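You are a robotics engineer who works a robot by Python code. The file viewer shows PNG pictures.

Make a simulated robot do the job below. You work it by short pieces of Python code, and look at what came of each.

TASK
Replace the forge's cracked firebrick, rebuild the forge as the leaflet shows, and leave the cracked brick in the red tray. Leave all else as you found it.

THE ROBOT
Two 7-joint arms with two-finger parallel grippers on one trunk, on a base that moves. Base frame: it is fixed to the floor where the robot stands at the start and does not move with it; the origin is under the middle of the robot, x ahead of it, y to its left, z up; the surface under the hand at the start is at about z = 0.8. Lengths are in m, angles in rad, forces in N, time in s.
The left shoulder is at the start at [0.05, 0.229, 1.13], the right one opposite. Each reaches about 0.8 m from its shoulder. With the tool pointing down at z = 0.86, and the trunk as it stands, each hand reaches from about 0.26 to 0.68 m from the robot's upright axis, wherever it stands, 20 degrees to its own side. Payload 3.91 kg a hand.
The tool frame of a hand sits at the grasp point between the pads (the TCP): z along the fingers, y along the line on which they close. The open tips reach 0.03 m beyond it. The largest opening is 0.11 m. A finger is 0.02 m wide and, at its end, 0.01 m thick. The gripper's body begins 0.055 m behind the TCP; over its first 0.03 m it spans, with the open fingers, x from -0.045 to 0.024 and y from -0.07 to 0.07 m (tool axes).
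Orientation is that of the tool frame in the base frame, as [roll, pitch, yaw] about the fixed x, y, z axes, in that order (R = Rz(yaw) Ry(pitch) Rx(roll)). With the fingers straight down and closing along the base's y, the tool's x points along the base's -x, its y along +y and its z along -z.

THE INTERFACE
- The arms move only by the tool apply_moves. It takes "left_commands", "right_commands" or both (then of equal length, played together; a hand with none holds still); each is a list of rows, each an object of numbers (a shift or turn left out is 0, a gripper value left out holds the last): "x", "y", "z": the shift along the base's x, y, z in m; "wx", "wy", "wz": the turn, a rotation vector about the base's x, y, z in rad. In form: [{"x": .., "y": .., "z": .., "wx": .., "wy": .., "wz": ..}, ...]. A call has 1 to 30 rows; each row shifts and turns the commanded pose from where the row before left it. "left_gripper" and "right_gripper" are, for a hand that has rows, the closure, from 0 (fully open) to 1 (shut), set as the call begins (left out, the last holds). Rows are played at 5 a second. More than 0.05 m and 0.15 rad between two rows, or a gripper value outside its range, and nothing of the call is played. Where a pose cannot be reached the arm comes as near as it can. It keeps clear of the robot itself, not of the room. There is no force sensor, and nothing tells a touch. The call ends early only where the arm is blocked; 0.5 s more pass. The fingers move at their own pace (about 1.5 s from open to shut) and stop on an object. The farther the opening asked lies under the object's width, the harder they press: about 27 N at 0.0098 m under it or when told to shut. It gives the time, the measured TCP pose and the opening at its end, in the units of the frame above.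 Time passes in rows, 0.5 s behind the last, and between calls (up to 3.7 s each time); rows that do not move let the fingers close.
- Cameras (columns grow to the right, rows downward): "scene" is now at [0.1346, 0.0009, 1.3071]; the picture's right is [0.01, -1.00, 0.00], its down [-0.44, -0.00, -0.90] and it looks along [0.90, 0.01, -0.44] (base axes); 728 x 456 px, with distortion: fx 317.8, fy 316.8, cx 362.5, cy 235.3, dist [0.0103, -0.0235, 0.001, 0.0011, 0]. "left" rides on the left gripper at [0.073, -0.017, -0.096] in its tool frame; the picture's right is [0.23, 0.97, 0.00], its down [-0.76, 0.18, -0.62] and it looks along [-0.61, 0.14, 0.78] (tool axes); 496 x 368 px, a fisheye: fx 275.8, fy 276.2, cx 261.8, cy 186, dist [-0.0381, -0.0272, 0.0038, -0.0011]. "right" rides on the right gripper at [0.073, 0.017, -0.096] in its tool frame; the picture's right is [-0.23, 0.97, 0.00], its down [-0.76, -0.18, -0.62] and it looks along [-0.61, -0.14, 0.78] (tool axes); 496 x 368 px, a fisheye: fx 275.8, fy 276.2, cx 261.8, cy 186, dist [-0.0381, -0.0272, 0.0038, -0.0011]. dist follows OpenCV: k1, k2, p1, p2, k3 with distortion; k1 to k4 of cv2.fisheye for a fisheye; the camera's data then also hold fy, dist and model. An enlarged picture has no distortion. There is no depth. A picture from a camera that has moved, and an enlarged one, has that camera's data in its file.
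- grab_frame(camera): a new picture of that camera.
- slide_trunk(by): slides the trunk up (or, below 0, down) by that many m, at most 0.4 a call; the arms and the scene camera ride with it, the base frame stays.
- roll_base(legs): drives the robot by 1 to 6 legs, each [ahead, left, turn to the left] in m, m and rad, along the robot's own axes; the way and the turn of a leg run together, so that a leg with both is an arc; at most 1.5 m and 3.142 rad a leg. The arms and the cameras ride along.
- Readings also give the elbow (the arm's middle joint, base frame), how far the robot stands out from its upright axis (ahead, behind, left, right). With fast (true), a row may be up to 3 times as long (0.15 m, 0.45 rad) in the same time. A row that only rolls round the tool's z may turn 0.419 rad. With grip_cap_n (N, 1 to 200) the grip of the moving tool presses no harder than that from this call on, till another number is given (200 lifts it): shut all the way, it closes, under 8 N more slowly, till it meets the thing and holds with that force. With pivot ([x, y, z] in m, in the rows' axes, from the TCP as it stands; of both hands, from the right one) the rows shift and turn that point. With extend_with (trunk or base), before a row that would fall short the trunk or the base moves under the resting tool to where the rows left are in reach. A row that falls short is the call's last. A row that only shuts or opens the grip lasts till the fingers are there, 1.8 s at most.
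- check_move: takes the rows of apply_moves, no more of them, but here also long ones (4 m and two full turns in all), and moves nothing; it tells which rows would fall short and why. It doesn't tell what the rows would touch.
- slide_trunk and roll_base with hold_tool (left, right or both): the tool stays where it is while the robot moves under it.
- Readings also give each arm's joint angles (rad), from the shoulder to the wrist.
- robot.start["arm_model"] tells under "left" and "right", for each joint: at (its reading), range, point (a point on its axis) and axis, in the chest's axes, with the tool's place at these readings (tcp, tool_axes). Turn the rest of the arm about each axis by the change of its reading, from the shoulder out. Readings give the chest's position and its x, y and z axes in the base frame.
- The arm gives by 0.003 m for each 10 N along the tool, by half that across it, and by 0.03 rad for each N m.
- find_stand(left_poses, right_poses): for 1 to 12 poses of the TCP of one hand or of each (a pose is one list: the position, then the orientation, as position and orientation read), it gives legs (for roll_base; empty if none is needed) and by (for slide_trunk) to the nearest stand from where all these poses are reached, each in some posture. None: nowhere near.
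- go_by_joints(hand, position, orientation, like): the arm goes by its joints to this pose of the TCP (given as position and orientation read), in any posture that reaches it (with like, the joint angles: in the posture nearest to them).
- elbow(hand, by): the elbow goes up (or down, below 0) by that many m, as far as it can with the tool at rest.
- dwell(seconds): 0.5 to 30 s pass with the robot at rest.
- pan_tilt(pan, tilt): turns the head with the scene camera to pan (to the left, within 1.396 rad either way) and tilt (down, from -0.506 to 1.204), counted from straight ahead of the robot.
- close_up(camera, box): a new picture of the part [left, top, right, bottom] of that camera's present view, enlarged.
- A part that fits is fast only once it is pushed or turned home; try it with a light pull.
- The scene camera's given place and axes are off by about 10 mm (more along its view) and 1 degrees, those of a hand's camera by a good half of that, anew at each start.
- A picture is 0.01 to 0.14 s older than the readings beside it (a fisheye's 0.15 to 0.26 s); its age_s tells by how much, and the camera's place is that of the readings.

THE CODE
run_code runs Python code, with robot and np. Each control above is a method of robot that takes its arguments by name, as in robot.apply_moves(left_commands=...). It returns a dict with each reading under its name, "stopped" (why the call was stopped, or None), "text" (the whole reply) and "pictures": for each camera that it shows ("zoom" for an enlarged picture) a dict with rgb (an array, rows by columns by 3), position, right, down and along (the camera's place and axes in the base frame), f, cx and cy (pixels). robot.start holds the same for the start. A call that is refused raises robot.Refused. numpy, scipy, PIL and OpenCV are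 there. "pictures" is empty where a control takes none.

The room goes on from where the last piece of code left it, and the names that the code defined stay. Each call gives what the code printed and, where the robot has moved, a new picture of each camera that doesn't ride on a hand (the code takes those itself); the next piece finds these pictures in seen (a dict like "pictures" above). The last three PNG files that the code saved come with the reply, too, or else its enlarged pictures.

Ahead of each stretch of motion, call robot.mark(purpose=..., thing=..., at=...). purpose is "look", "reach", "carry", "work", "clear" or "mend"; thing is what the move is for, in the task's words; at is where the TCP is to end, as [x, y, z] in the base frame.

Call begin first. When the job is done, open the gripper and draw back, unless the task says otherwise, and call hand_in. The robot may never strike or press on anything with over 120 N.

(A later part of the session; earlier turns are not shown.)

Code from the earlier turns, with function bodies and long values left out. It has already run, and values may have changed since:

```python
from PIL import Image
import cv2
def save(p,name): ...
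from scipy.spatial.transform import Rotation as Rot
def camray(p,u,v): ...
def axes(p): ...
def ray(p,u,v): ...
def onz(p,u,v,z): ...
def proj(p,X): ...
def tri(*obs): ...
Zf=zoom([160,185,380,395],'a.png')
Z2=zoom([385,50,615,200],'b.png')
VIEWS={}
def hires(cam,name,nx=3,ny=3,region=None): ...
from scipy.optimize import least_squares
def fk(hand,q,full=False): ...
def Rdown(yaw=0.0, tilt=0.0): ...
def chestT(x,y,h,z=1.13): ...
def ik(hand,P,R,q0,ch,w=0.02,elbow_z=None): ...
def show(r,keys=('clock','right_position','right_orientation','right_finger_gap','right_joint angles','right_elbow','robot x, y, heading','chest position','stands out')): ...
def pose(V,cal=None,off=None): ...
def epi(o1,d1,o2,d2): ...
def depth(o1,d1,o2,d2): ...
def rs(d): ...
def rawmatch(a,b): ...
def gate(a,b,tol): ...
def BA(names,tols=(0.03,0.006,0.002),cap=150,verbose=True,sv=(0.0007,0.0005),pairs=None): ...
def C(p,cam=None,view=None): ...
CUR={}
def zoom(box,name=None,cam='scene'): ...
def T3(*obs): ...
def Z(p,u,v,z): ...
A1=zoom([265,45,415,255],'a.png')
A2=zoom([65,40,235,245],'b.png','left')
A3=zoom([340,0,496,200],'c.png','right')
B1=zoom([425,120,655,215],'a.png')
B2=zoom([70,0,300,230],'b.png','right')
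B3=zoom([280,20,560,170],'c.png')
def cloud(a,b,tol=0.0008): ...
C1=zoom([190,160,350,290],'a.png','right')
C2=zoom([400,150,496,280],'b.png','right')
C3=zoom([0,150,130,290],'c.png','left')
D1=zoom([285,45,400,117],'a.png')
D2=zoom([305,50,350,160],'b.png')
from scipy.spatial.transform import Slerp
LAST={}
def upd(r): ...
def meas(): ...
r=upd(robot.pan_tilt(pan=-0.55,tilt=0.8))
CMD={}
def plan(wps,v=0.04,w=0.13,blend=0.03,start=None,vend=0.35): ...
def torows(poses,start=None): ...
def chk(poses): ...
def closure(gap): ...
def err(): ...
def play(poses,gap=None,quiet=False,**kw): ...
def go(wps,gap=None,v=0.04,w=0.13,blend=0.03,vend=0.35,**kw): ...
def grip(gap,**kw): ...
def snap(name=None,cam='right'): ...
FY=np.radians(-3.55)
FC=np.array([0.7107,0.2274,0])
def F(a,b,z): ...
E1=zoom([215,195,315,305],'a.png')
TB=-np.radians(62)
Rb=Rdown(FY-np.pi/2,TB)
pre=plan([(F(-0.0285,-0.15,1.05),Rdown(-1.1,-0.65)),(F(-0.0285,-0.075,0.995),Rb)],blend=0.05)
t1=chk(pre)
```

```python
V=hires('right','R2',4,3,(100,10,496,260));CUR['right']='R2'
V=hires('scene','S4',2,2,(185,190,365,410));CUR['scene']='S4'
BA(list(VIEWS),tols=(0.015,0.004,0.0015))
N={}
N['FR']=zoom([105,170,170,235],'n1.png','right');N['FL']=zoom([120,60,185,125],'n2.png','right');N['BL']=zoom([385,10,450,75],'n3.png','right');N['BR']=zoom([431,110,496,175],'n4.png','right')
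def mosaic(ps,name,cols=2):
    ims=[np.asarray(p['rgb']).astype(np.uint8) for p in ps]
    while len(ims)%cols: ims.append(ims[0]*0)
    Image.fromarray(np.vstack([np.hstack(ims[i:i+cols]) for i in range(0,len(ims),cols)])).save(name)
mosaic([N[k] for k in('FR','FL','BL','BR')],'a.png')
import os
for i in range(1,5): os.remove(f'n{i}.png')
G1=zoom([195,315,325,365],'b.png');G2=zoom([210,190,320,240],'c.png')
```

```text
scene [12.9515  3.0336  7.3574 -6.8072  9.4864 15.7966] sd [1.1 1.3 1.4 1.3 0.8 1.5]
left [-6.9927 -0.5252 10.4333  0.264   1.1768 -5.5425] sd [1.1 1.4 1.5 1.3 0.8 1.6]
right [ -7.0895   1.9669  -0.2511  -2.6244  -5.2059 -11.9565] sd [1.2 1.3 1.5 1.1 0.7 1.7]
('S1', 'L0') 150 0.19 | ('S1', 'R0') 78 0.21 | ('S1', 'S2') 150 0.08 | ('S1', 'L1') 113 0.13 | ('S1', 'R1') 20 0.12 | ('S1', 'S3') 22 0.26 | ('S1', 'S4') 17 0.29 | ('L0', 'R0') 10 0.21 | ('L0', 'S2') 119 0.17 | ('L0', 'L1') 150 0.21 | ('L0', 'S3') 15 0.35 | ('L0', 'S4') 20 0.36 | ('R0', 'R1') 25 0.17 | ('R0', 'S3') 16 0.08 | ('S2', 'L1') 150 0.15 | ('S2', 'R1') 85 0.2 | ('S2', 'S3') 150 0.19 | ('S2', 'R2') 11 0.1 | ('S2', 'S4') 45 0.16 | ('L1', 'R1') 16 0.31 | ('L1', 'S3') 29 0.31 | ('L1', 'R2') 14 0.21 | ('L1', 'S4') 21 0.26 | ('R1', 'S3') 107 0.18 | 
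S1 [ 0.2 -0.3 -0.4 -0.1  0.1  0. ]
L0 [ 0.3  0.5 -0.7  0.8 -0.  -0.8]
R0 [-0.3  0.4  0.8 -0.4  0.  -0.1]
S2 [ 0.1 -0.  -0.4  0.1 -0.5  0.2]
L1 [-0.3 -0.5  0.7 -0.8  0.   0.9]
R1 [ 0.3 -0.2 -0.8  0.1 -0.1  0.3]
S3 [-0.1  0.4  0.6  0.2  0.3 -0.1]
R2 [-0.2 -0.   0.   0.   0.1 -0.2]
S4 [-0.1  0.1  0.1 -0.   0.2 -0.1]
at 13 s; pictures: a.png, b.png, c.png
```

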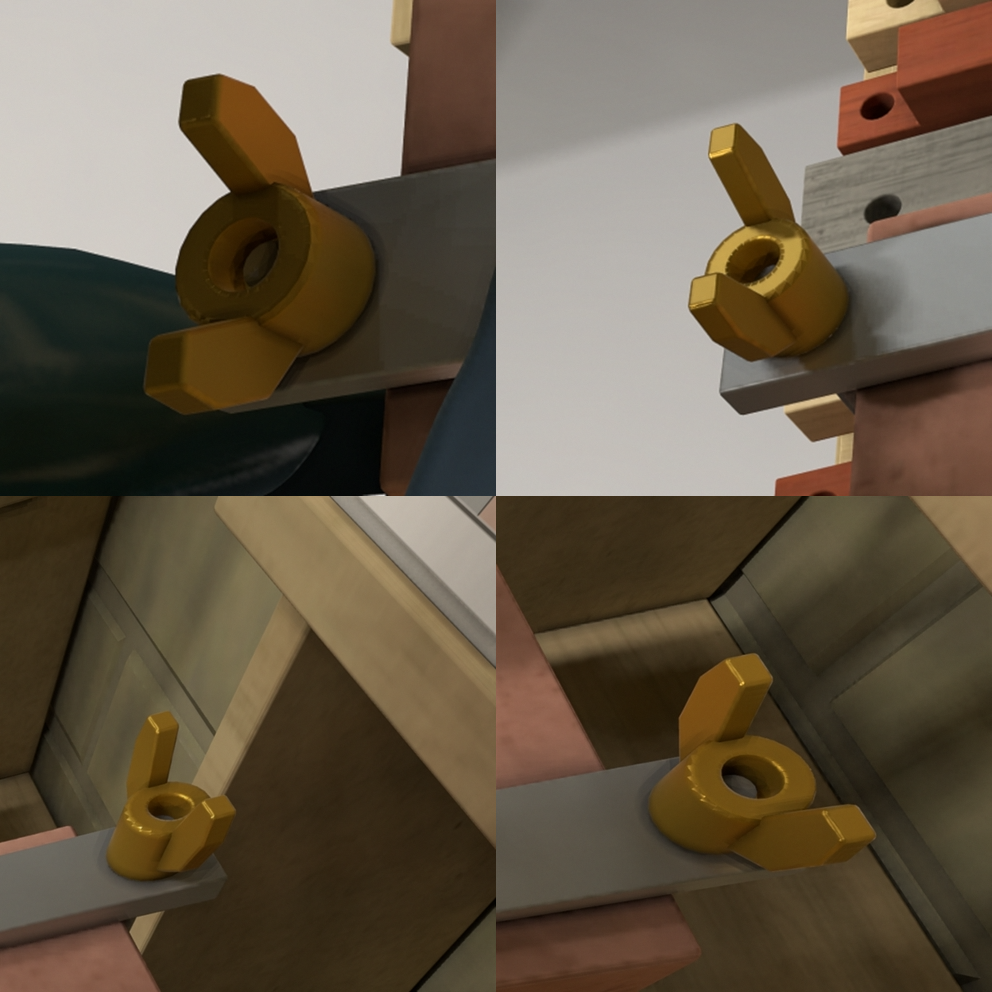

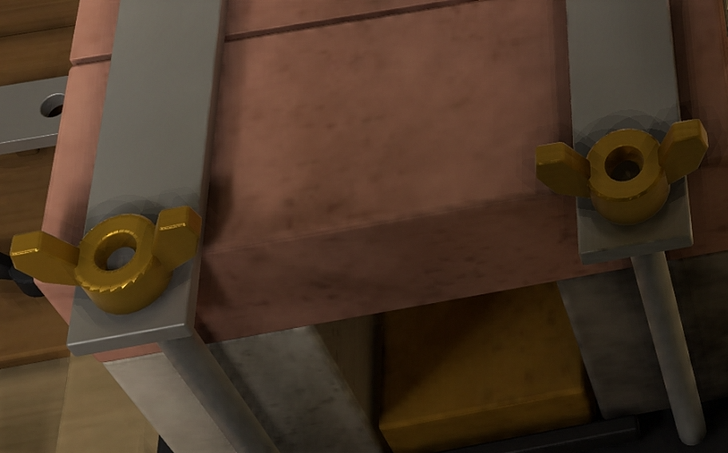

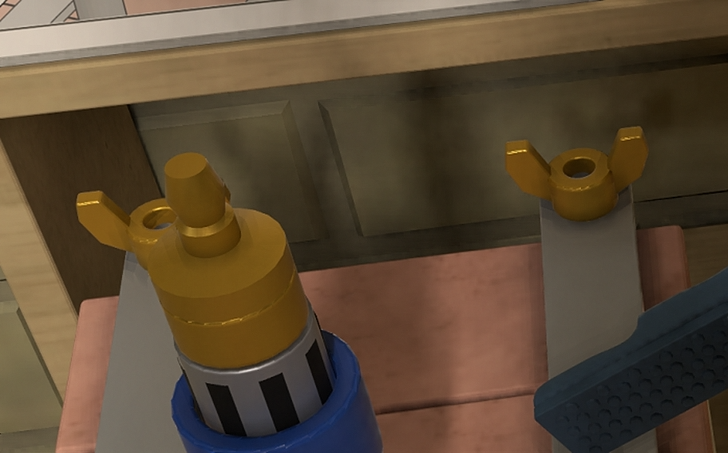

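```python
NUT={}
def pr(n,x): print(n,x[0],x[1]);return x[0]
NUT['FR']=pr('FR',T3((N['FR'],243,255),(G1,624,163),(A2,165,161),(A3,187,252),(A1,389,298)))
NUT['FL']=pr('FL',T3((N['FL'],752-496,261),(G1,116,252),(A2,358,213),(A3,345,217),(A1,237,275)))
NUT['BL']=pr('BL',T3((N['BL'],171,805-496),(C2,209,124),(E1,235,79),(A2,340,457)))
NUT['BR']=pr('BR',T3((N['BR'],752-496,776-496),(G2,579,167),(D1,603,281),(E1,500,48)))
pr('FR wing L',T3((N['FR'],200,100),(G1,549,154)));pr('FR wing R',T3((N['FR'],163,363),(G1,687,130)))
pr('FL wing L',T3((N['FL'],723-496,141),(G1,28,243)));pr('FL wing R',T3((N['FL'],704-496,290),(G1,174,218)))
pr('BR wing L',T3((N['BR'],749-496,672-496),(G2,517,147)));pr('BR wing R',T3((N['BR'],847-496,822-496),(G2,629,133)))
pr('BL wing L',T3((N['BL'],162,722-496),(G2,90,198)))
pr('bar FL top corner R',T3((N['FL'],722-496,391),(G1,187,323)))
pr('bar FL bot corner R',T3((N['FL'],741-496,415),(G1,191,334)))
pr('nipple',T3((G2,185,167),(D1,247,66),(E1,258,47)))
H1=zoom([180,0,330,160],'a.png','right')
print('ledge',T3((B3,30,123),(C2,386,195),(Zf,272,66)),T3((C1,55,306),(C3,155,200)))
print('block hole',T3((B1,301,153),(B2,349,437),(Z2,309,60),(B3,624,353),(C1,33,157),(C3,259,126)))
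```

```text
FR [0.5808 0.1806 0.9715] [0.0006, 0.0003, 0.0009, 0.0003, 0.0009]
FL [0.5875 0.2901 0.9713] [0.0, 0.0006, 0.0011, 0.0002, 0.0007]
BL [0.8318 0.2751 0.9704] [0.0016, 0.0011, 0.0009, 0.0013]
BR [0.8261 0.1649 0.97  ] [0.0002, 0.0002, 0.0006, 0.0006]
FR wing L [0.5817 0.1957 0.9809] [0.0003, 0.0003]
FR wing R [0.5796 0.1654 0.9813] [0.0005, 0.0005]
FL wing L [0.5889 0.3044 0.9812] [0.0002, 0.0002]
FL wing R [0.5869 0.2748 0.9812] [0.0001, 0.0001]
BR wing L [0.8285 0.1801 0.9783] [0.0001, 0.0001]
BR wing R [0.8267 0.1503 0.9782] [0.0001, 0.0001]
BL wing L [0.8334 0.2891 0.9803] [0.0002, 0.0002]
bar FL top corner R [0.5744 0.2782 0.9593] [0.0003, 0.0003]
bar FL bot corner R [0.5741 0.2784 0.9539] [0.0003, 0.0003]
nipple [0.6753 0.2287 1.1048] [0.0003, 0.0002, 0.0005]
ledge (array([0.8661, 0.344 , 1.0023]), [0.0007, 0.0005, 0.0011]) (array([ 0.8368, -0.092 ,  1.0024]), [0.0007, 0.0007])
block hole (array([ 0.8812, -0.1545,  0.8345]), [0.0002, 0.0001, 0.0011, 0.0012, 0.0013, 0.0016])
at 13 s; pictures: a.png
```

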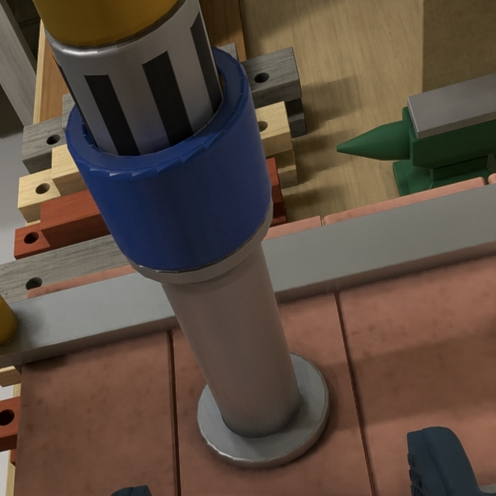

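```python
FY=np.radians(-3.59);FC=np.array([0.7066,0.2277,0])
def circ(c,r,n=48): 
    t=np.linspace(0,2*np.pi,n);return np.array(c)+r*np.c_[np.cos(t),np.sin(t),0*t]
def overlay(p,lines,name=None,col=(0,255,0)):
    im=np.ascontiguousarray(np.asarray(p['rgb']).astype(np.uint8)).copy();q=C(p)
    for L in lines:
        uv=proj(q,np.array(L))
        if len(uv)==1: cv2.circle(im,tuple(np.round(uv[0]*16).astype(int)),32,col,1,cv2.LINE_AA,4)
        else: cv2.polylines(im,[np.round(uv*16).astype(np.int32)],False,col,1,cv2.LINE_AA,4)
    if name: Image.fromarray(im).save(name)
    return dict(rgb=im)
def fitcyl(obs,x0):
    # obs: (picture,u,v) silhouette points of a vertical cylinder
    def f(x):
        out=[]
        for p,u,v in obs:
            o,d=ray(C(p),u,v);n=np.cross(d,[0,0,1]);n/=np.linalg.norm(n);out.append(abs(n@(np.r_[x[:2],0]-o))-x[2])
        return out
    s=least_squares(f,x0);return s.x,np.round(s.fun*1e3,1)
print(fitcyl([(H1,163,288),(H1,216,402),(H1,265,250),(H1,298,385),(E1,299,280),(E1,329,370),(E1,374,255),(E1,402,345),(D2,344,280),(D2,353,385),(D2,408,275),(D2,413,380)],[0.678,0.229,0.013]))
b=F(-0.029,0,0)
L=[circ(b+[0,0,0.9575],0.02),circ(b+[0,0,1.02],0.016),circ(b+[0,0,1.046],0.0175)]
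overlay(H1,L,'a.png');overlay(E1,L,'b.png')
```

```text
(array([0.6777, 0.2293, 0.0125]), array([ 0.2,  0.2,  0.4, -0.1, -0.7,  1. ,  0.3, -0.1, -1.1,  0.5,  0.3, -0.9]))
at 13 s; pictures: a.png, b.png
```

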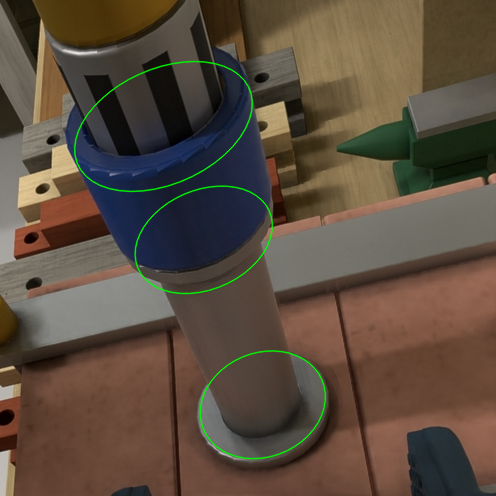

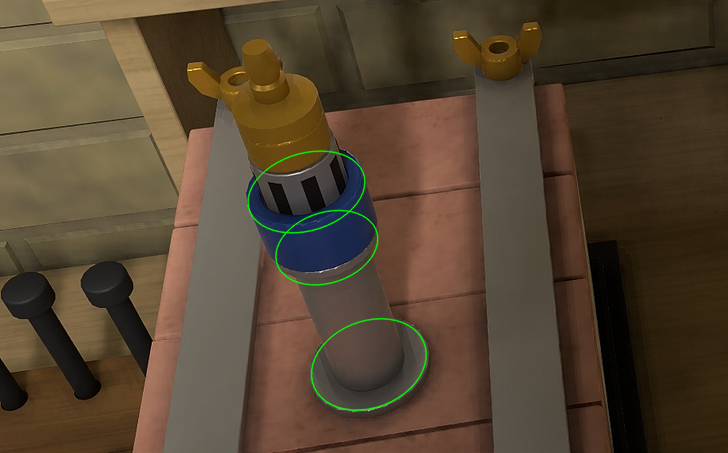

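```python
BUR=np.array([0.6777,0.2293,0.990]);sb=np.array([-np.sin(FY),np.cos(FY),0])
Pg=BUR-0.004*sb+[0.0004,-0.0004,-0.001]
go([(Pg,Rb)],v=0.03)
grip(0.0)
BURgrip=(CMD['P'].copy(),CMD['R'].copy(),meas())
robot.mark(purpose='carry',thing='burner to its holed block',at=[0.878,-0.157,0.872])
go([(Pg+[0,0,0.005],Rb)],v=0.004)
snap('a.png');zoom([215,195,335,305],'b.png');
```

```text
t=14.4 P=[0.6783, 0.2267, 0.9883] gap=0.0596 dP=[ 0.5  1.8 -0.7] dR=[0. 2. 5.] q=[1.114, 1.016, -1.489, 2.079, -1.59, 0.361, -0.382] el=[0.5945, -0.2293, 1.1305] zc=1.2083
t=15.4 P=[0.6769, 0.2261, 0.9895] gap=0.0247 dP=[-0.9  1.2  0.5] dR=[2. 3. 8.] q=[1.114, 1.018, -1.489, 2.082, -1.592, 0.361, -0.38] el=[0.5938, -0.2273, 1.1307] zc=1.2083
t=16.4 P=[0.6778, 0.2259, 0.9928] gap=0.0247 dP=[-0.   1.  -1.2] dR=[-3.  8.  4.] q=[1.119, 1.021, -1.485, 2.086, -1.59, 0.368, -0.37] el=[0.5947, -0.2294, 1.1333] zc=1.2083
at 16 s; pictures: scene, a.png, b.png
```

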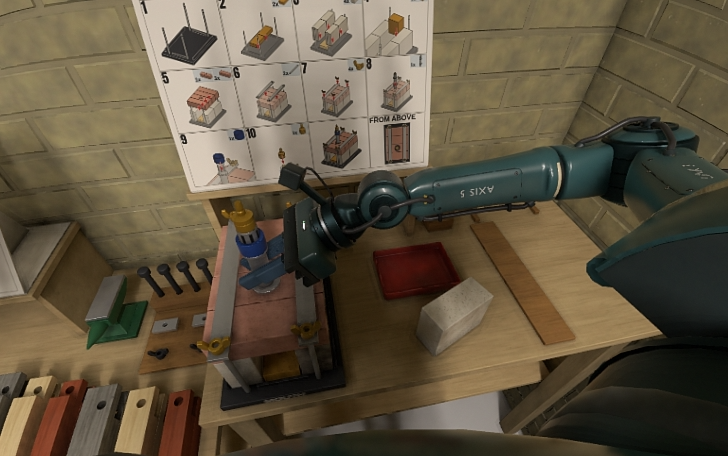

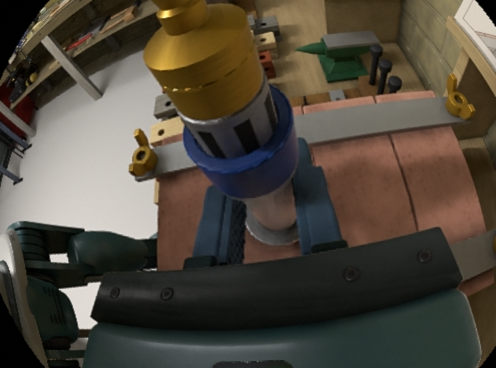

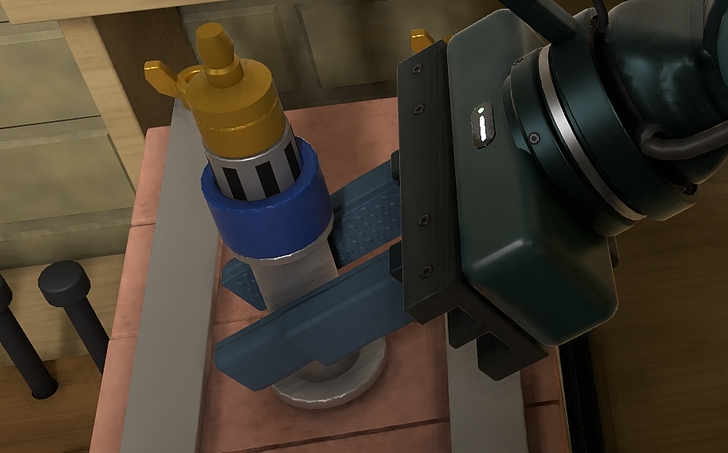

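```python
go([(Pg+[0,0,0.016],Rb)],v=0.007)
snap('a.png');zoom([215,195,335,305],'b.png');
```

```text
t=17.5 P=[0.6769, 0.2266, 1.0058] gap=0.0247 dP=[-0.9  1.7  0.8] dR=[-1.  8.  5.] q=[1.138, 1.028, -1.471, 2.101, -1.583, 0.391, -0.349] el=[0.5973, -0.2306, 1.1374] zc=1.2083
at 18 s; pictures: scene, a.png, b.png
```

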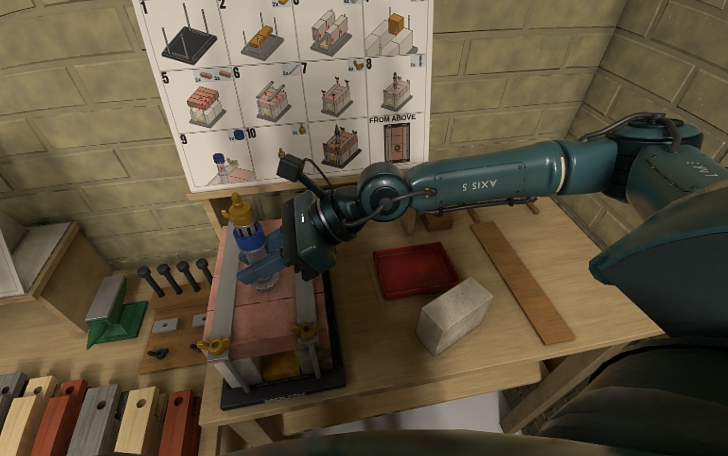

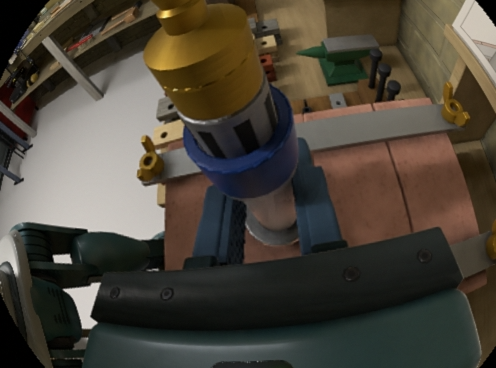

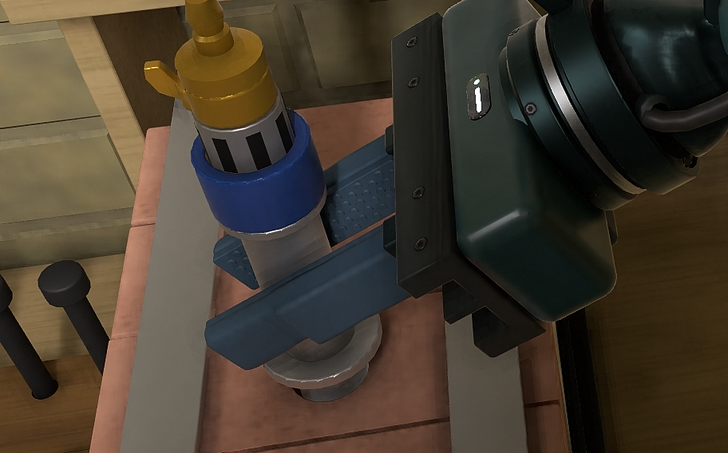

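```python
AZ=0.7;Rblk=Rdown(AZ-np.pi,TB);ub=np.array([np.cos(AZ),np.sin(AZ),0])
BLK=np.array([0.8812,-0.1545,0.8345])
Pblk=BLK-0.004*ub+[0,0,0.036]
ps=plan([(Pg+[0,0,0.085],Rb),([0.72,0.02,1.06],Rdown(1.15-np.pi,TB)),([0.81,-0.175,0.98],Rblk),(Pblk+[0,0,0.068],Rblk)],blend=[0.02,0.06,0.04,0],v=0.035)
if 'short' not in chk(ps):
    play(ps)
    snap('a.png');K1=zoom([400,150,480,240],'b.png')
```

```text
19 rows: every row is in reach
t=21.9 P=[0.8793, -0.1564, 0.9394] gap=0.0247 dP=[1.2 0.7 0.9] dR=[ 3.  1. -3.] q=[1.363, 1.463, -1.946, 1.443, 0.182, 0.382, -1.913] el=[0.5024, -0.3111, 1.1918] zc=1.2105
at 22 s; pictures: scene, a.png, b.png
```

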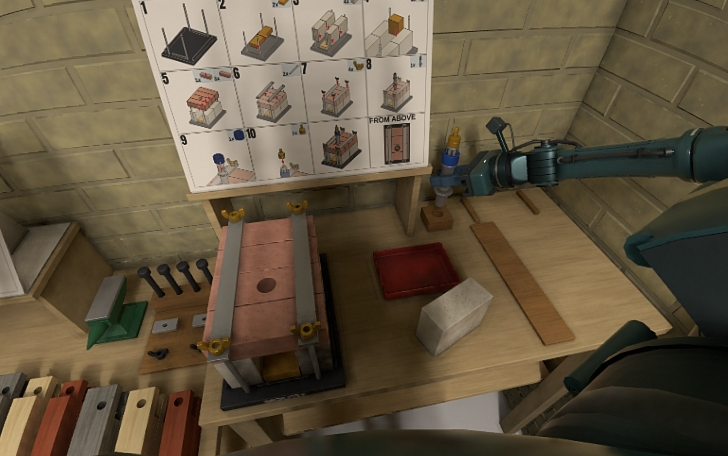

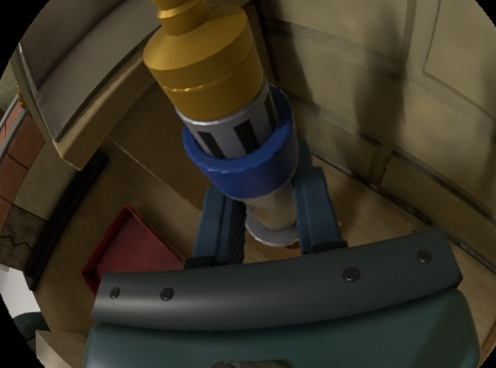

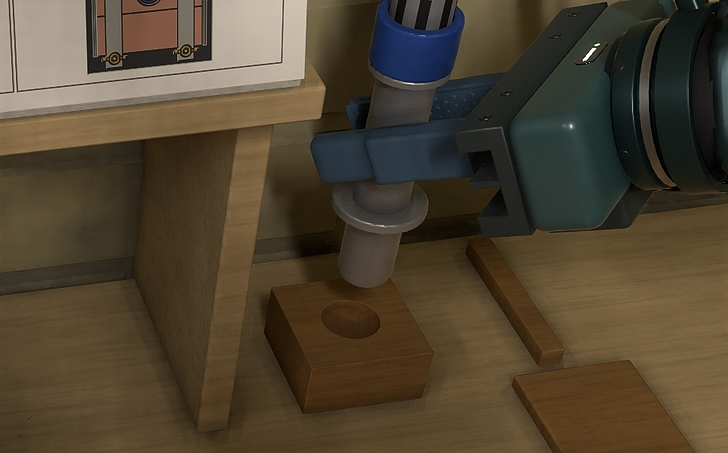

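```python
P,R=meas();Pm,Rm=BURgrip[2]
def inhand(X,G=BURgrip[2]): return (np.array(X)-G[0])@G[1]
def outhand(x,G=None):
    G=G or meas();return x@G[1].T+G[0]
b0=np.array([0.6777,0.2293,0])
L=[outhand(inhand(circ(b0+[0,0,z],r))) for z,r in[(0.9575,0.02),(0.924,0.0125)]]+[circ(BLK,0.014)]
K2=zoom([415,185,465,235]);overlay(K2,L,'a.png')
print(outhand(inhand(b0+[0,0,0.924])))
K3=zoom([245,265,290,305],'b.png')
```

```text
[ 0.8822 -0.1549  0.8739]
at 22 s; pictures: a.png, b.png
```

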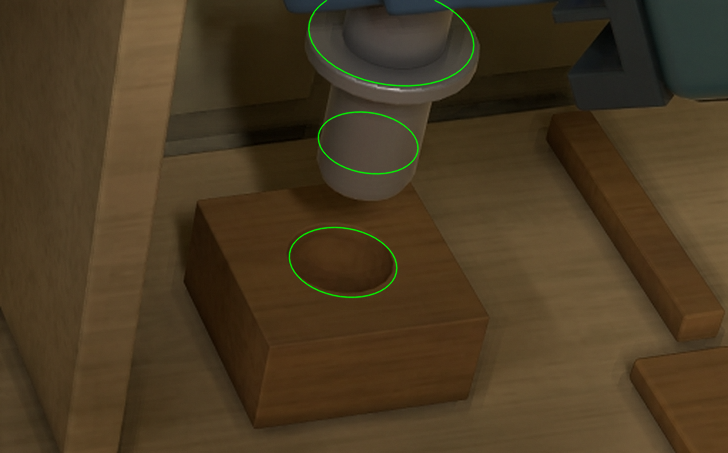

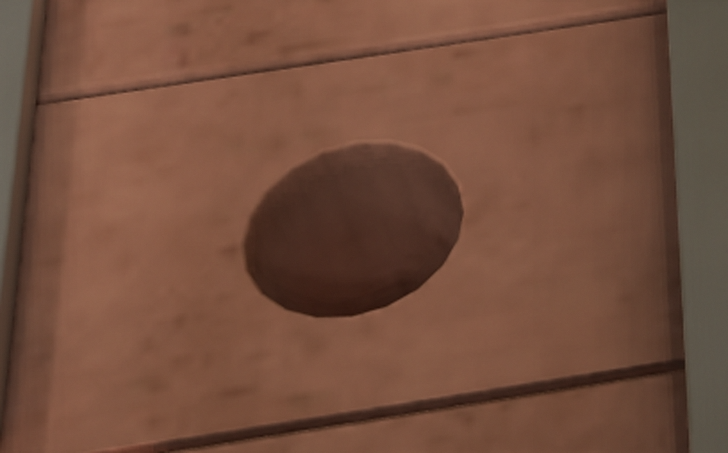

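```python
Pb=np.r_[Pblk[:2]+[-0.0008,0.0003],0]
go([(Pb+[0,0,0.912],Rblk),(Pb+[0,0,0.886],Rblk)],v=0.012,blend=0.005)
K2=zoom([415,175,475,235],'a.png')
```

```text
t=23.5 P=[0.8827, -0.1525, 0.9056] gap=0.0247 dP=[ 5.4  4.3 19.6] dR=[ 21. -22.   2.] q=[1.243, 1.37, -1.946, 1.335, 0.515, 0.454, -2.225] el=[0.5251, -0.2967, 1.1759] zc=1.2098
at 24 s; pictures: scene, a.png
```

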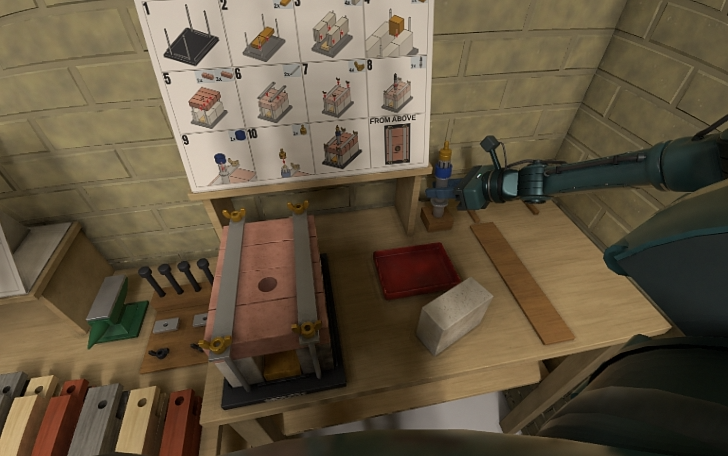

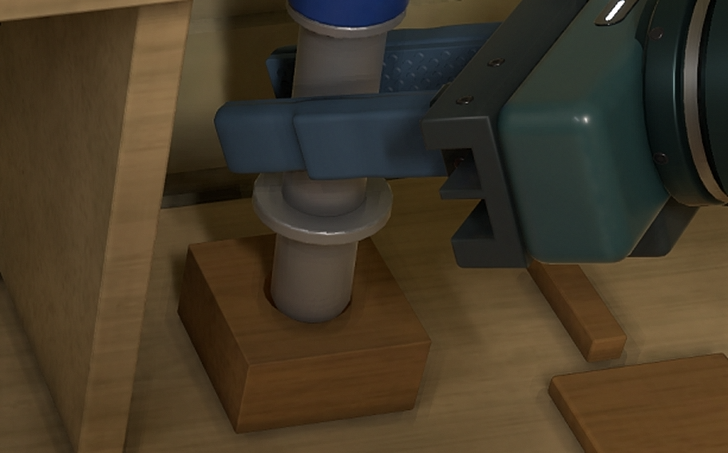

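```python
Pj=meas();J1=zoom([422,195,452,225]);J1h=snap()
robot.mark(purpose='mend',thing='burner at the block hole',at=list(Pb+[0,0,0.910]))
go([(Pb+[0,0,0.910],Rblk)],v=0.015)
J2=zoom([422,195,452,225]);J2h=snap('b.png')
L=[outhand(inhand(circ(b0+[0,0,z],r)),Pj) for z,r in[(0.9575,0.02),(0.914,0.0125)]]+[circ(BLK,0.014)]
L2=[outhand(inhand(circ(b0+[0,0,z],r))) for z,r in[(0.9575,0.02),(0.914,0.0125)]]+[circ(BLK,0.014)]
mosaic([J1,overlay(J1,L),J2,overlay(J2,L2)],'a.png')
```

```text
t=24.7 P=[0.8781, -0.1562, 0.9111] gap=0.0246 dP=[0.8 0.6 1.1] dR=[-2.  1. -0.] q=[1.307, 1.41, -1.977, 1.384, 0.391, 0.412, -2.115] el=[0.5115, -0.3046, 1.1866] zc=1.2093
at 25 s; pictures: scene, b.png, a.png
```

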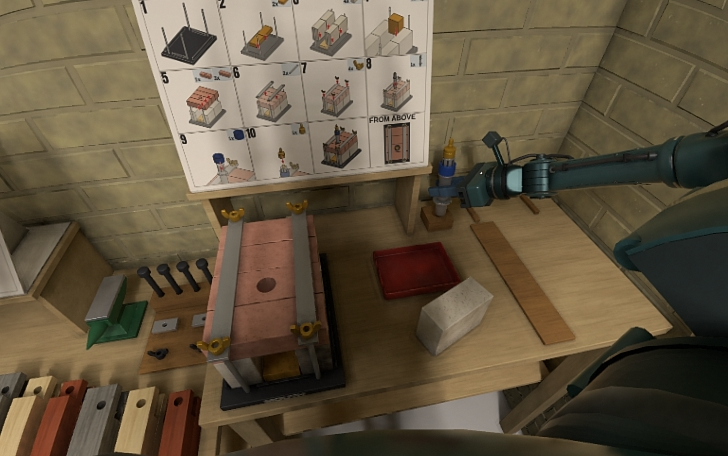

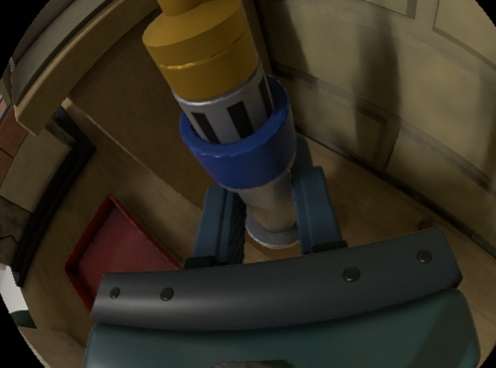

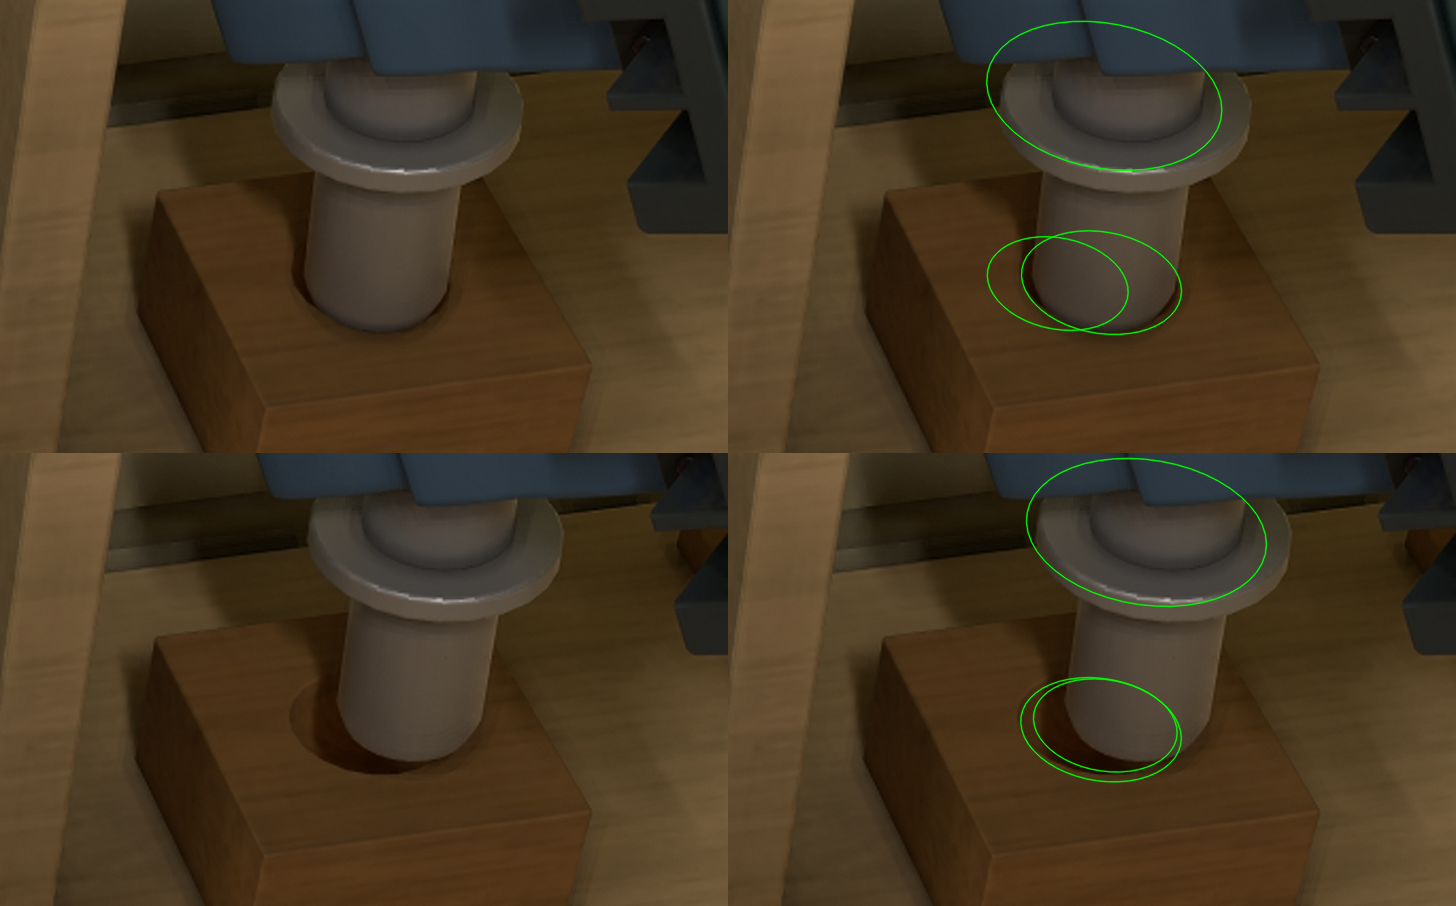

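```python
V=hires('right','R3',4,3,(40,10,496,290));CUR['right']='R3'
V=hires('scene','S5',3,2,(350,150,590,350));CUR['scene']='S5'
BA(list(VIEWS),tols=(0.006,0.0015),verbose=False)
for a in VIEWS:
    if a!='R3': print(a,len(gate(a,'R3',0.0015)[2]),end='; ')
M1=zoom([225,175,345,265],'a.png','right');M2=zoom([120,0,330,260],'b.png','right');M3=zoom([415,125,480,235],'c.png')
```

```text
scene [13.062   3.0322  7.2219 -6.7601  9.5459 15.7009] sd [1.  1.3 1.4 1.3 0.8 1.4]
left [-7.094  -0.5398 10.2584  0.1963  1.1122 -5.7291] sd [1.  1.4 1.5 1.3 0.8 1.5]
right [ -7.0173   2.0637  -0.4931  -2.7218  -5.0961 -12.107 ] sd [1.2 1.3 1.4 1.1 0.7 1.6]
S1 0; L0 0; R0 0; S2 0; L1 0; R1 0; S3 0; R2 0; S4 0; S5 0;
at 25 s; pictures: a.png, b.png, c.png
```

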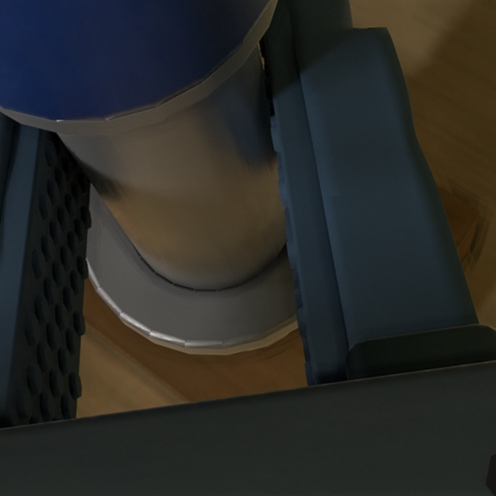

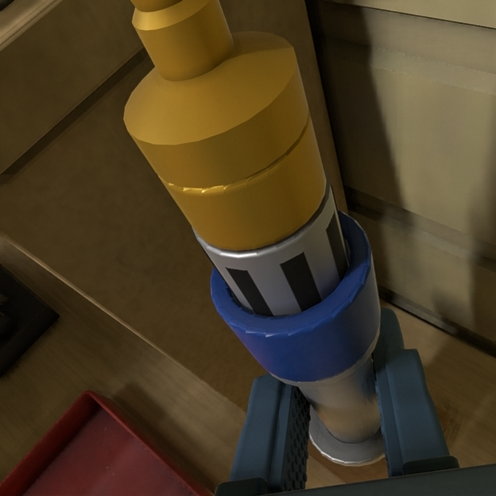

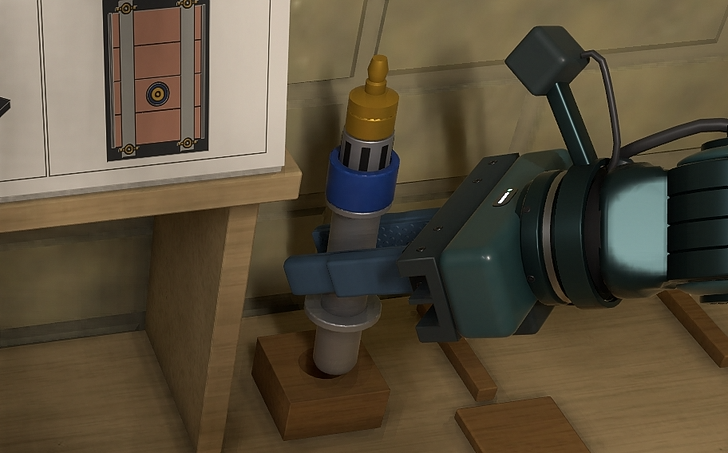

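```python
P,R=meas()
def fit_axis(obs,circs=(),G=None,x0=(0,0,0,0,0)):
    # burner pose = nominal in-hand pose turned about the TCP (tool y, tool x) and shifted (tool axes)
    P,R=G or meas()
    def frame(x):
        dR=Rot.from_rotvec([x[3],x[0],0]).as_matrix()
        f=lambda z:outhand(inhand(b0+[0,0,z])@dR.T+[x[1],x[4],x[2]],(P,R))
        return f
    def res(x):
        f=frame(x);a=f(0.95);u=f(1.95)-a;out=[]
        for p,uu,vv,r in obs:
            o,d=ray(C(p),uu,vv);n=np.cross(d,u);n/=np.linalg.norm(n);out.append(abs(n@(a-o))-r)
        for p,uu,vv,z,r in circs:
            o,d=ray(C(p),uu,vv);c=f(z);X=o+d*((c-o)@u)/(d@u);out.append((np.linalg.norm(X-c)-r)*0.7)
        return np.r_[np.array(out)*1e3,x[3]*100,x[4]*300]
    s=least_squares(res,x0,x_scale=0.01);return s.x,np.round(s.fun,1),frame(s.x)
obs=[(J2,347,167,.0125),(J2,338,247,.0125),(J2,497,167,.0125),(J2,484,252,.0125),(M3,331,218,.0125),(M3,381,218,.0125),(M3,378,57,0),(M1,75,155,.0125),(M1,125,235,.0125),(M2,128,135,.014),(M2,190,222,.014),(M2,299,70,.014),(M2,324,170,.014)]
cs=[(M1,u,v,0.9575,0.0125) for u,v in[(140,255),(165,280),(205,291),(250,280),(285,247)]]+[(J2,u,v-453,0.9575,0.0125) for u,v in[(370,535),(400,562),(450,570),(495,555)]]
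x,e,fb=fit_axis(obs,cs);print(x,e);print('end',fb(0.914),'flange',fb(0.9575),'top',fb(1.1048))
# block: top corners, hole rim and foot in several views
def fit_block(x0):
    def res(x):
        c=np.r_[x[:3]];out=[]
        for p,u,v in rim: out.append(np.linalg.norm(Z(p,u,v,x[2])-c)-x[3])
        return np.array(out)*1e3
    s=least_squares(res,x0);return s.x,np.round(s.fun,1)
mosaic([dict(rgb=cv2.resize(np.asarray(p['rgb'])[y0:y0+120,x0_:x0_+140],None,fx=4,fy=4,interpolation=cv2.INTER_CUBIC)) for p,x0_,y0 in[(C1,0,80),(B1,230,110),(C3,200,60),(Z2,240,20)]],'a.png')
```

```text
[-0.065   0.0013 -0.0018  0.004   0.0008] [ 0.6  0.5 -0.6 -0.7 -0.1  0.5  0.4  0.   0.5 -1.4 -1.8 -1.3 -1.3  0.3  0.8  1.1  1.2  1.  -0.5 -0.1 -0.2 -0.5  0.4  0.2]
end [ 0.8768 -0.1593  0.8375] flange [ 0.8791 -0.1573  0.8809] top [ 0.8866 -0.1506  1.0279]
at 25 s; pictures: a.png
```

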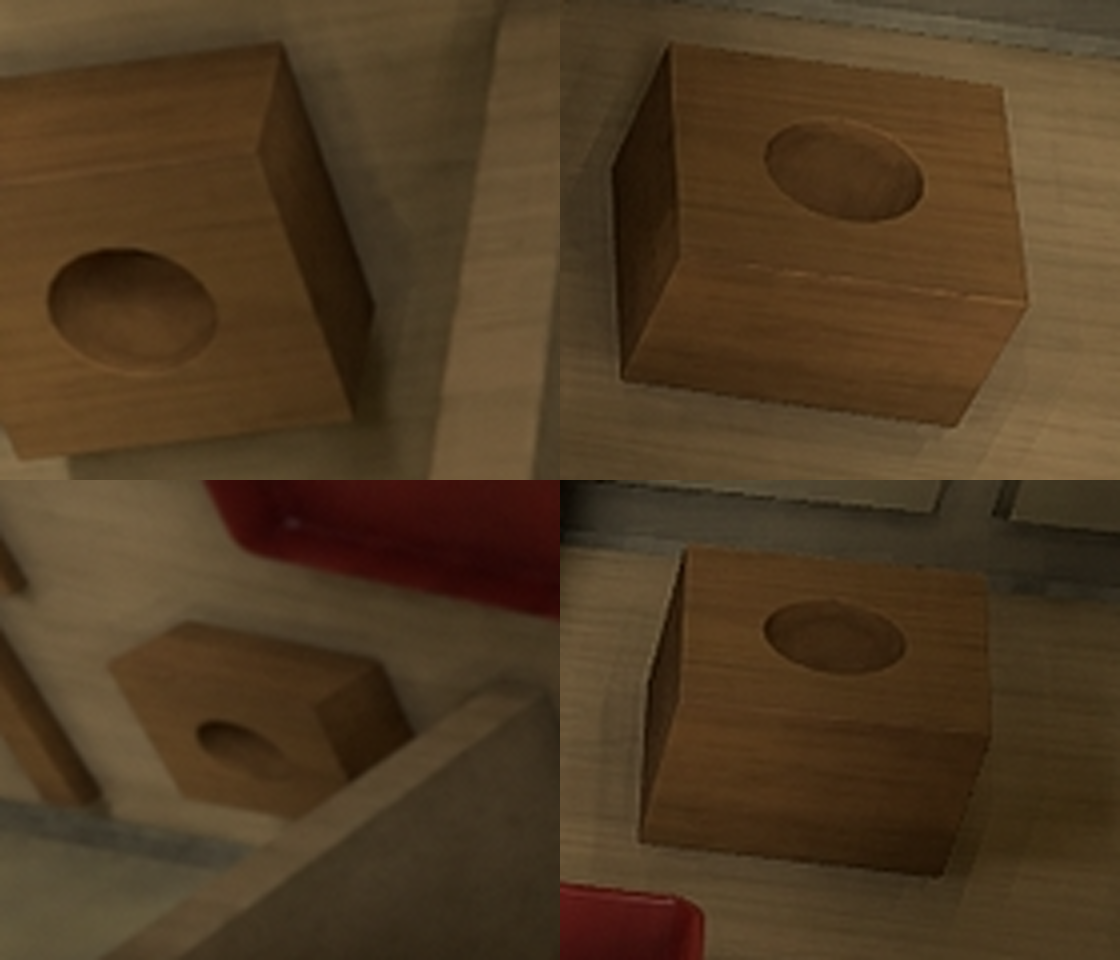

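```python
def fitbox(obs,x0,fixed={}):
    # x: cx,cy,ztop,yaw,lx,ly,h ; obs (pic,(sx,sy,top),u,v)
    def pt(x,k):
        a,b,t=k;c,s=np.cos(x[3]),np.sin(x[3]);a*=x[4]/2;b*=x[5]/2
        return np.array([x[0]+a*c-b*s,x[1]+a*s+b*c,x[2]-(1-t)*x[6]])
    rays=[ray(C(p),u,v) for p,k,u,v in obs]
    def res(x): return np.r_[np.concatenate([np.cross(pt(x,k)-o,d) for (p,k,u,v),(o,d) in zip(obs,rays)])*1e3,[(x[i]-v)*1e4 for i,v in fixed.items()]]
    s=least_squares(res,x0,x_scale=0.01,loss='soft_l1');return s.x,np.round(np.linalg.norm(s.fun[:3*len(obs)].reshape(-1,3),axis=1),1)
def m4(p,x0,y0,ox,oy,L): return [(p,k,x0+(u-ox+.5)/4-.5,y0+(v-oy+.5)/4-.5) for k,u,v in L]
tFL,tFR,tBL,tBR,bFL,bFR,bBL,bBR,tC=(-1,1,1),(-1,-1,1),(1,1,1),(1,-1,1),(-1,1,0),(-1,-1,0),(1,1,0),(1,-1,0),(0,0,1)
ob=m4(C1,0,80,0,0,[(tFL,257,152),(bFL,279,42),(tBL,353,418),(bBL,375,305),(tBR,20,460),(tC,132,310)])+m4(B1,230,110,560,0,[(tFL,683,256),(tFR,1028,302),(tBR,1002,88),(tBL,670,44),(bFL,622,379),(bFR,953,427),(bBL,612,166),(tC,844,170)])+m4(C3,200,60,0,480,[(tFL,315,708),(tFR,108,665),(bFR,183,622),(bFL,378,659)])+m4(Z2,240,20,560,480,[(tFL,684,702),(tFR,989,734),(tBR,986,575),(tBL,686,546),(bFL,639,840),(bFR,943,877)])
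ob+=[(J2,tFL,264,400),(J2,tFR,591,359),(J2,tBL,157,185),(J2,bBL,137,307),(M3,bFL,284,440),(M3,bFR,379,429)]
xb,e=fitbox(ob,[0.881,-0.1545,0.834,-0.06,0.056,0.056,0.03]);print(xb,e)
def boxlines(x):
    def pt(a,b,t):
        c,s=np.cos(x[3]),np.sin(x[3]);a*=x[4]/2;b*=x[5]/2
        return [x[0]+a*c-b*s,x[1]+a*s+b*c,x[2]-(1-t)*x[6]]
    cs=[(-1,-1),(-1,1),(1,1),(1,-1),(-1,-1)]
    return [[pt(a,b,t) for a,b in cs] for t in(0,1)]+[[pt(a,b,0),pt(a,b,1)] for a,b in cs[:4]]
overlay(M1,boxlines(xb)+[circ(xb[:3],0.014)],'a.png')
overlay(J2,boxlines(xb)+[circ(xb[:3],0.0135),circ(fb(0.916),0.0125),circ(fb(0.9575),0.021)],'b.png')
print('hand view corner',Z(M1,478,213,xb[2]))
```

```text
[ 0.8844 -0.1554  0.8329 -0.0666  0.0591  0.0592  0.0292] [0.4 0.4 0.2 0.3 0.2 0.2 0.1 0.4 0.2 0.1 0.1 0.4 0.6 0.2 1.3 0.5 0.9 1.2 0.8 0.3 0.3 0.3 0.3 0.7 0.5 0.2 0.3 0.3 0.5 1.2]
hand view corner [ 0.9114 -0.1888  0.8329]
at 25 s; pictures: a.png, b.png
```

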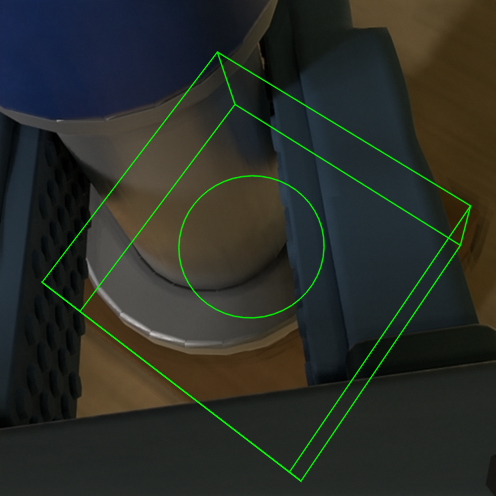

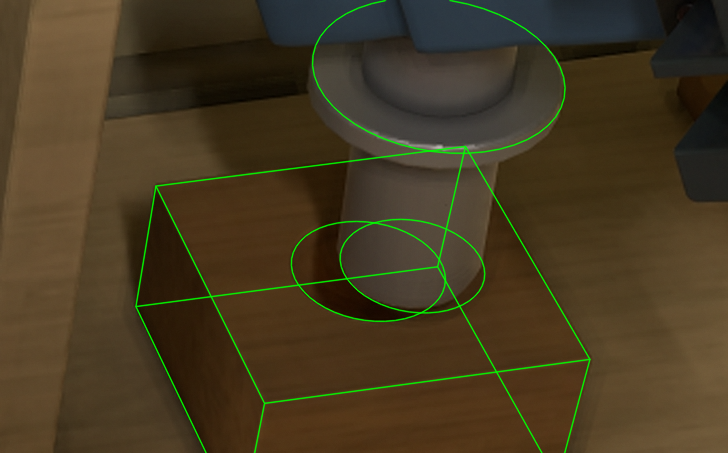

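```python
OFF=np.array([0.0002,0.0011,0.0008]);dRo=Rot.from_rotvec([0,0.002,0.0015]).as_matrix()
CMD['P']=CMD['P']+OFF;CMD['R']=dRo@CMD['R']
P,R=meas();u=fb(1.914)-fb(0.914);u/=np.linalg.norm(u)
dR=Rot.from_rotvec(np.cross(u,[0,0,1])).as_matrix()
HB=np.array([0.8843,-0.1560,0.833])
Pup=HB-dR@(fb(0.914)-P);Rup=dR@CMD['R'];print(Pup,u)
go([(Pup+[0,0,0.005],Rup),(Pup+[0,0,-0.007],Rup)],v=0.005,w=0.04,blend=0.001)
J3=zoom([422,195,452,225],'a.png')
```

```text
[ 0.8818 -0.1562  0.9066] [0.0514 0.0459 0.9976]
t=26.2 P=[0.8835, -0.1559, 0.8994] gap=0.0246 dP=[ 1.7  0.3 -0.2] dR=[1. 1. 2.] q=[1.173, 1.367, -1.899, 1.314, 0.597, 0.499, -2.311] el=[0.521, -0.2991, 1.1752] zc=1.2094
at 26 s; pictures: scene, a.png
```

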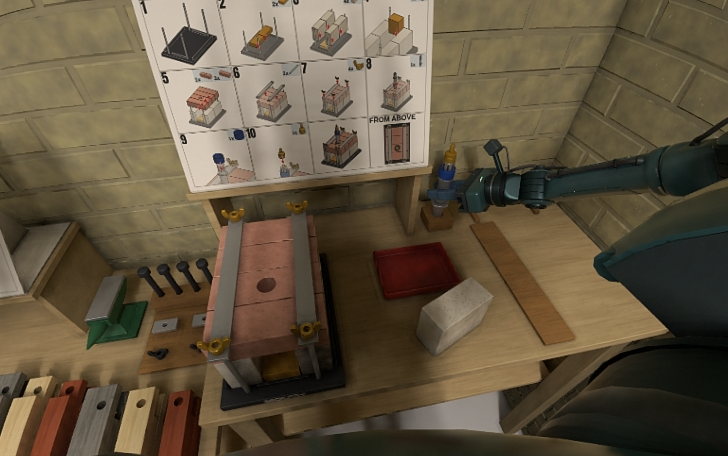

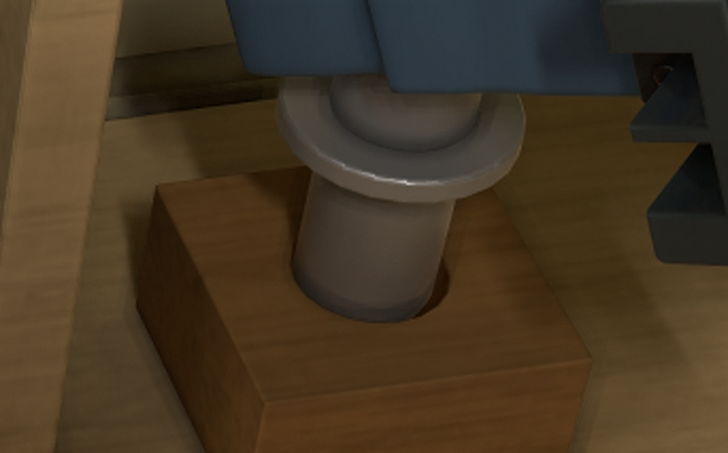

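```python
robot.mark(purpose='carry',thing='burner into its holed block',at=list(Pup+[0,0,-0.029]))
Pup2=Pup+[-0.0002,-0.0008,0]
go([(Pup2+[0,0,-0.021],Rup)],v=0.008)
if err()[0][2]<2: go([(Pup2+[0,0,-0.028],Rup)],v=0.006)
J3=zoom([417,175,467,235],'a.png')
```

```text
t=27.3 P=[0.883, -0.1589, 0.8844] gap=0.0246 dP=[ 1.4 -1.9 -1.2] dR=[ 2.  1. -0.] q=[1.122, 1.333, -1.885, 1.269, 0.644, 0.529, -2.353] el=[0.5281, -0.294, 1.1628] zc=1.2094
t=28.3 P=[0.8825, -0.1584, 0.8785] gap=0.0246 dP=[ 0.9 -1.4 -0.1] dR=[ 2.  1. -2.] q=[1.1, 1.319, -1.878, 1.251, 0.661, 0.541, -2.37] el=[0.5291, -0.2901, 1.1621] zc=1.2094
at 28 s; pictures: scene, a.png
```

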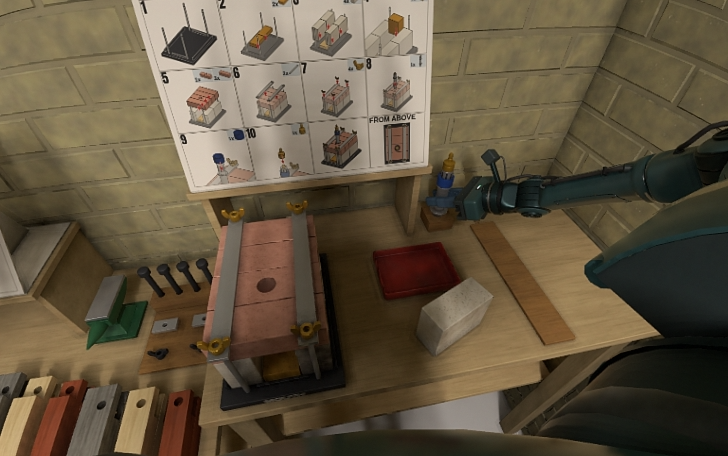

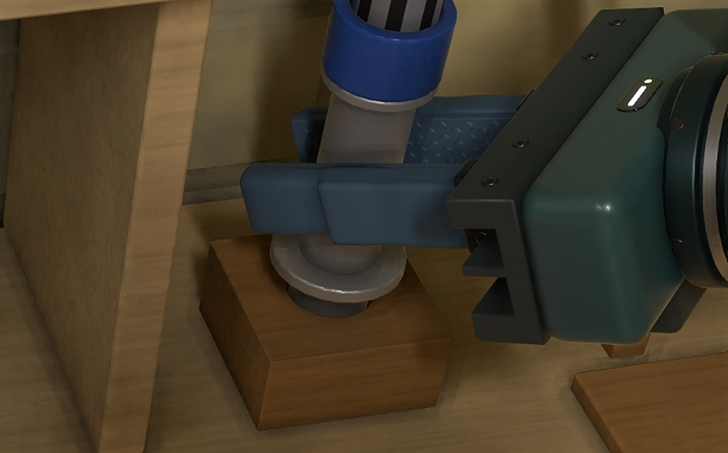

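```python
go([(Pup2+[0.0004,-0.0005,-0.030],Rup)],v=0.004)
BURpark=(CMD['P'].copy(),CMD['R'].copy())
robot.mark(purpose='clear',thing='burner',at=list(CMD['P']-0.07*ub+[0,0,0.015]))
grip(0.056)
Rn=Rdown(FY-np.pi)
for k in NUT: NUT[k]=F(0.1225*(1 if k[0]=='B' else -1),0.055*(1 if k[1]=='L' else -1),0.971)
print(NUT)
P0=CMD['P'].copy()
robot.mark(purpose='reach',thing='near right wing nut',at=list(NUT['FR']+[0,0,0.022]))
ps=plan([(P0-0.085*ub+[0,0,0.012],Rup),([0.70,-0.10,1.02],Rdown(0.4-np.pi,-0.55)),(NUT['FR']+[0.01,-0.03,0.085],Rn),(NUT['FR']+[0,0,0.055],Rn)],blend=[0.03,0.06,0.02,0])
if 'short' not in chk(ps):
    play(ps);snap('a.png');zoom([417,155,467,235],'b.png')
```

```text
t=29.9 P=[0.882, -0.1577, 0.8777] gap=0.0246 dP=[ 0.  -0.2  1.1] dR=[ 2.  1. -0.] q=[1.094, 1.318, -1.874, 1.246, 0.665, 0.543, -2.374] el=[0.5298, -0.2911, 1.1585] zc=1.2094
t=31.3 P=[0.8809, -0.1588, 0.8763] gap=0.0555 dP=[-1.1 -1.3 -0.3] dR=[3. 2. 1.] q=[1.091, 1.316, -1.873, 1.246, 0.668, 0.543, -2.375] el=[0.5302, -0.2882, 1.1584] zc=1.2094
{'FR': array([0.5809, 0.1805, 0.971 ]), 'FL': array([0.5878, 0.2903, 0.971 ]), 'BL': array([0.8323, 0.2749, 0.971 ]), 'BR': array([0.8254, 0.1651, 0.971 ])}
17 rows: every row is in reach
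t=36.1 P=[0.5838, 0.1723, 1.0344] gap=0.0555 dP=[ 2.9 -8.2  8.4] dR=[-1. -2.  4.] q=[-1.157, 2.56, 1.203, 2.243, 1.763, -1.26, -1.213] el=[0.6476, -0.1081, 1.3124] zc=1.2099
at 36 s; pictures: scene, a.png, b.png
```

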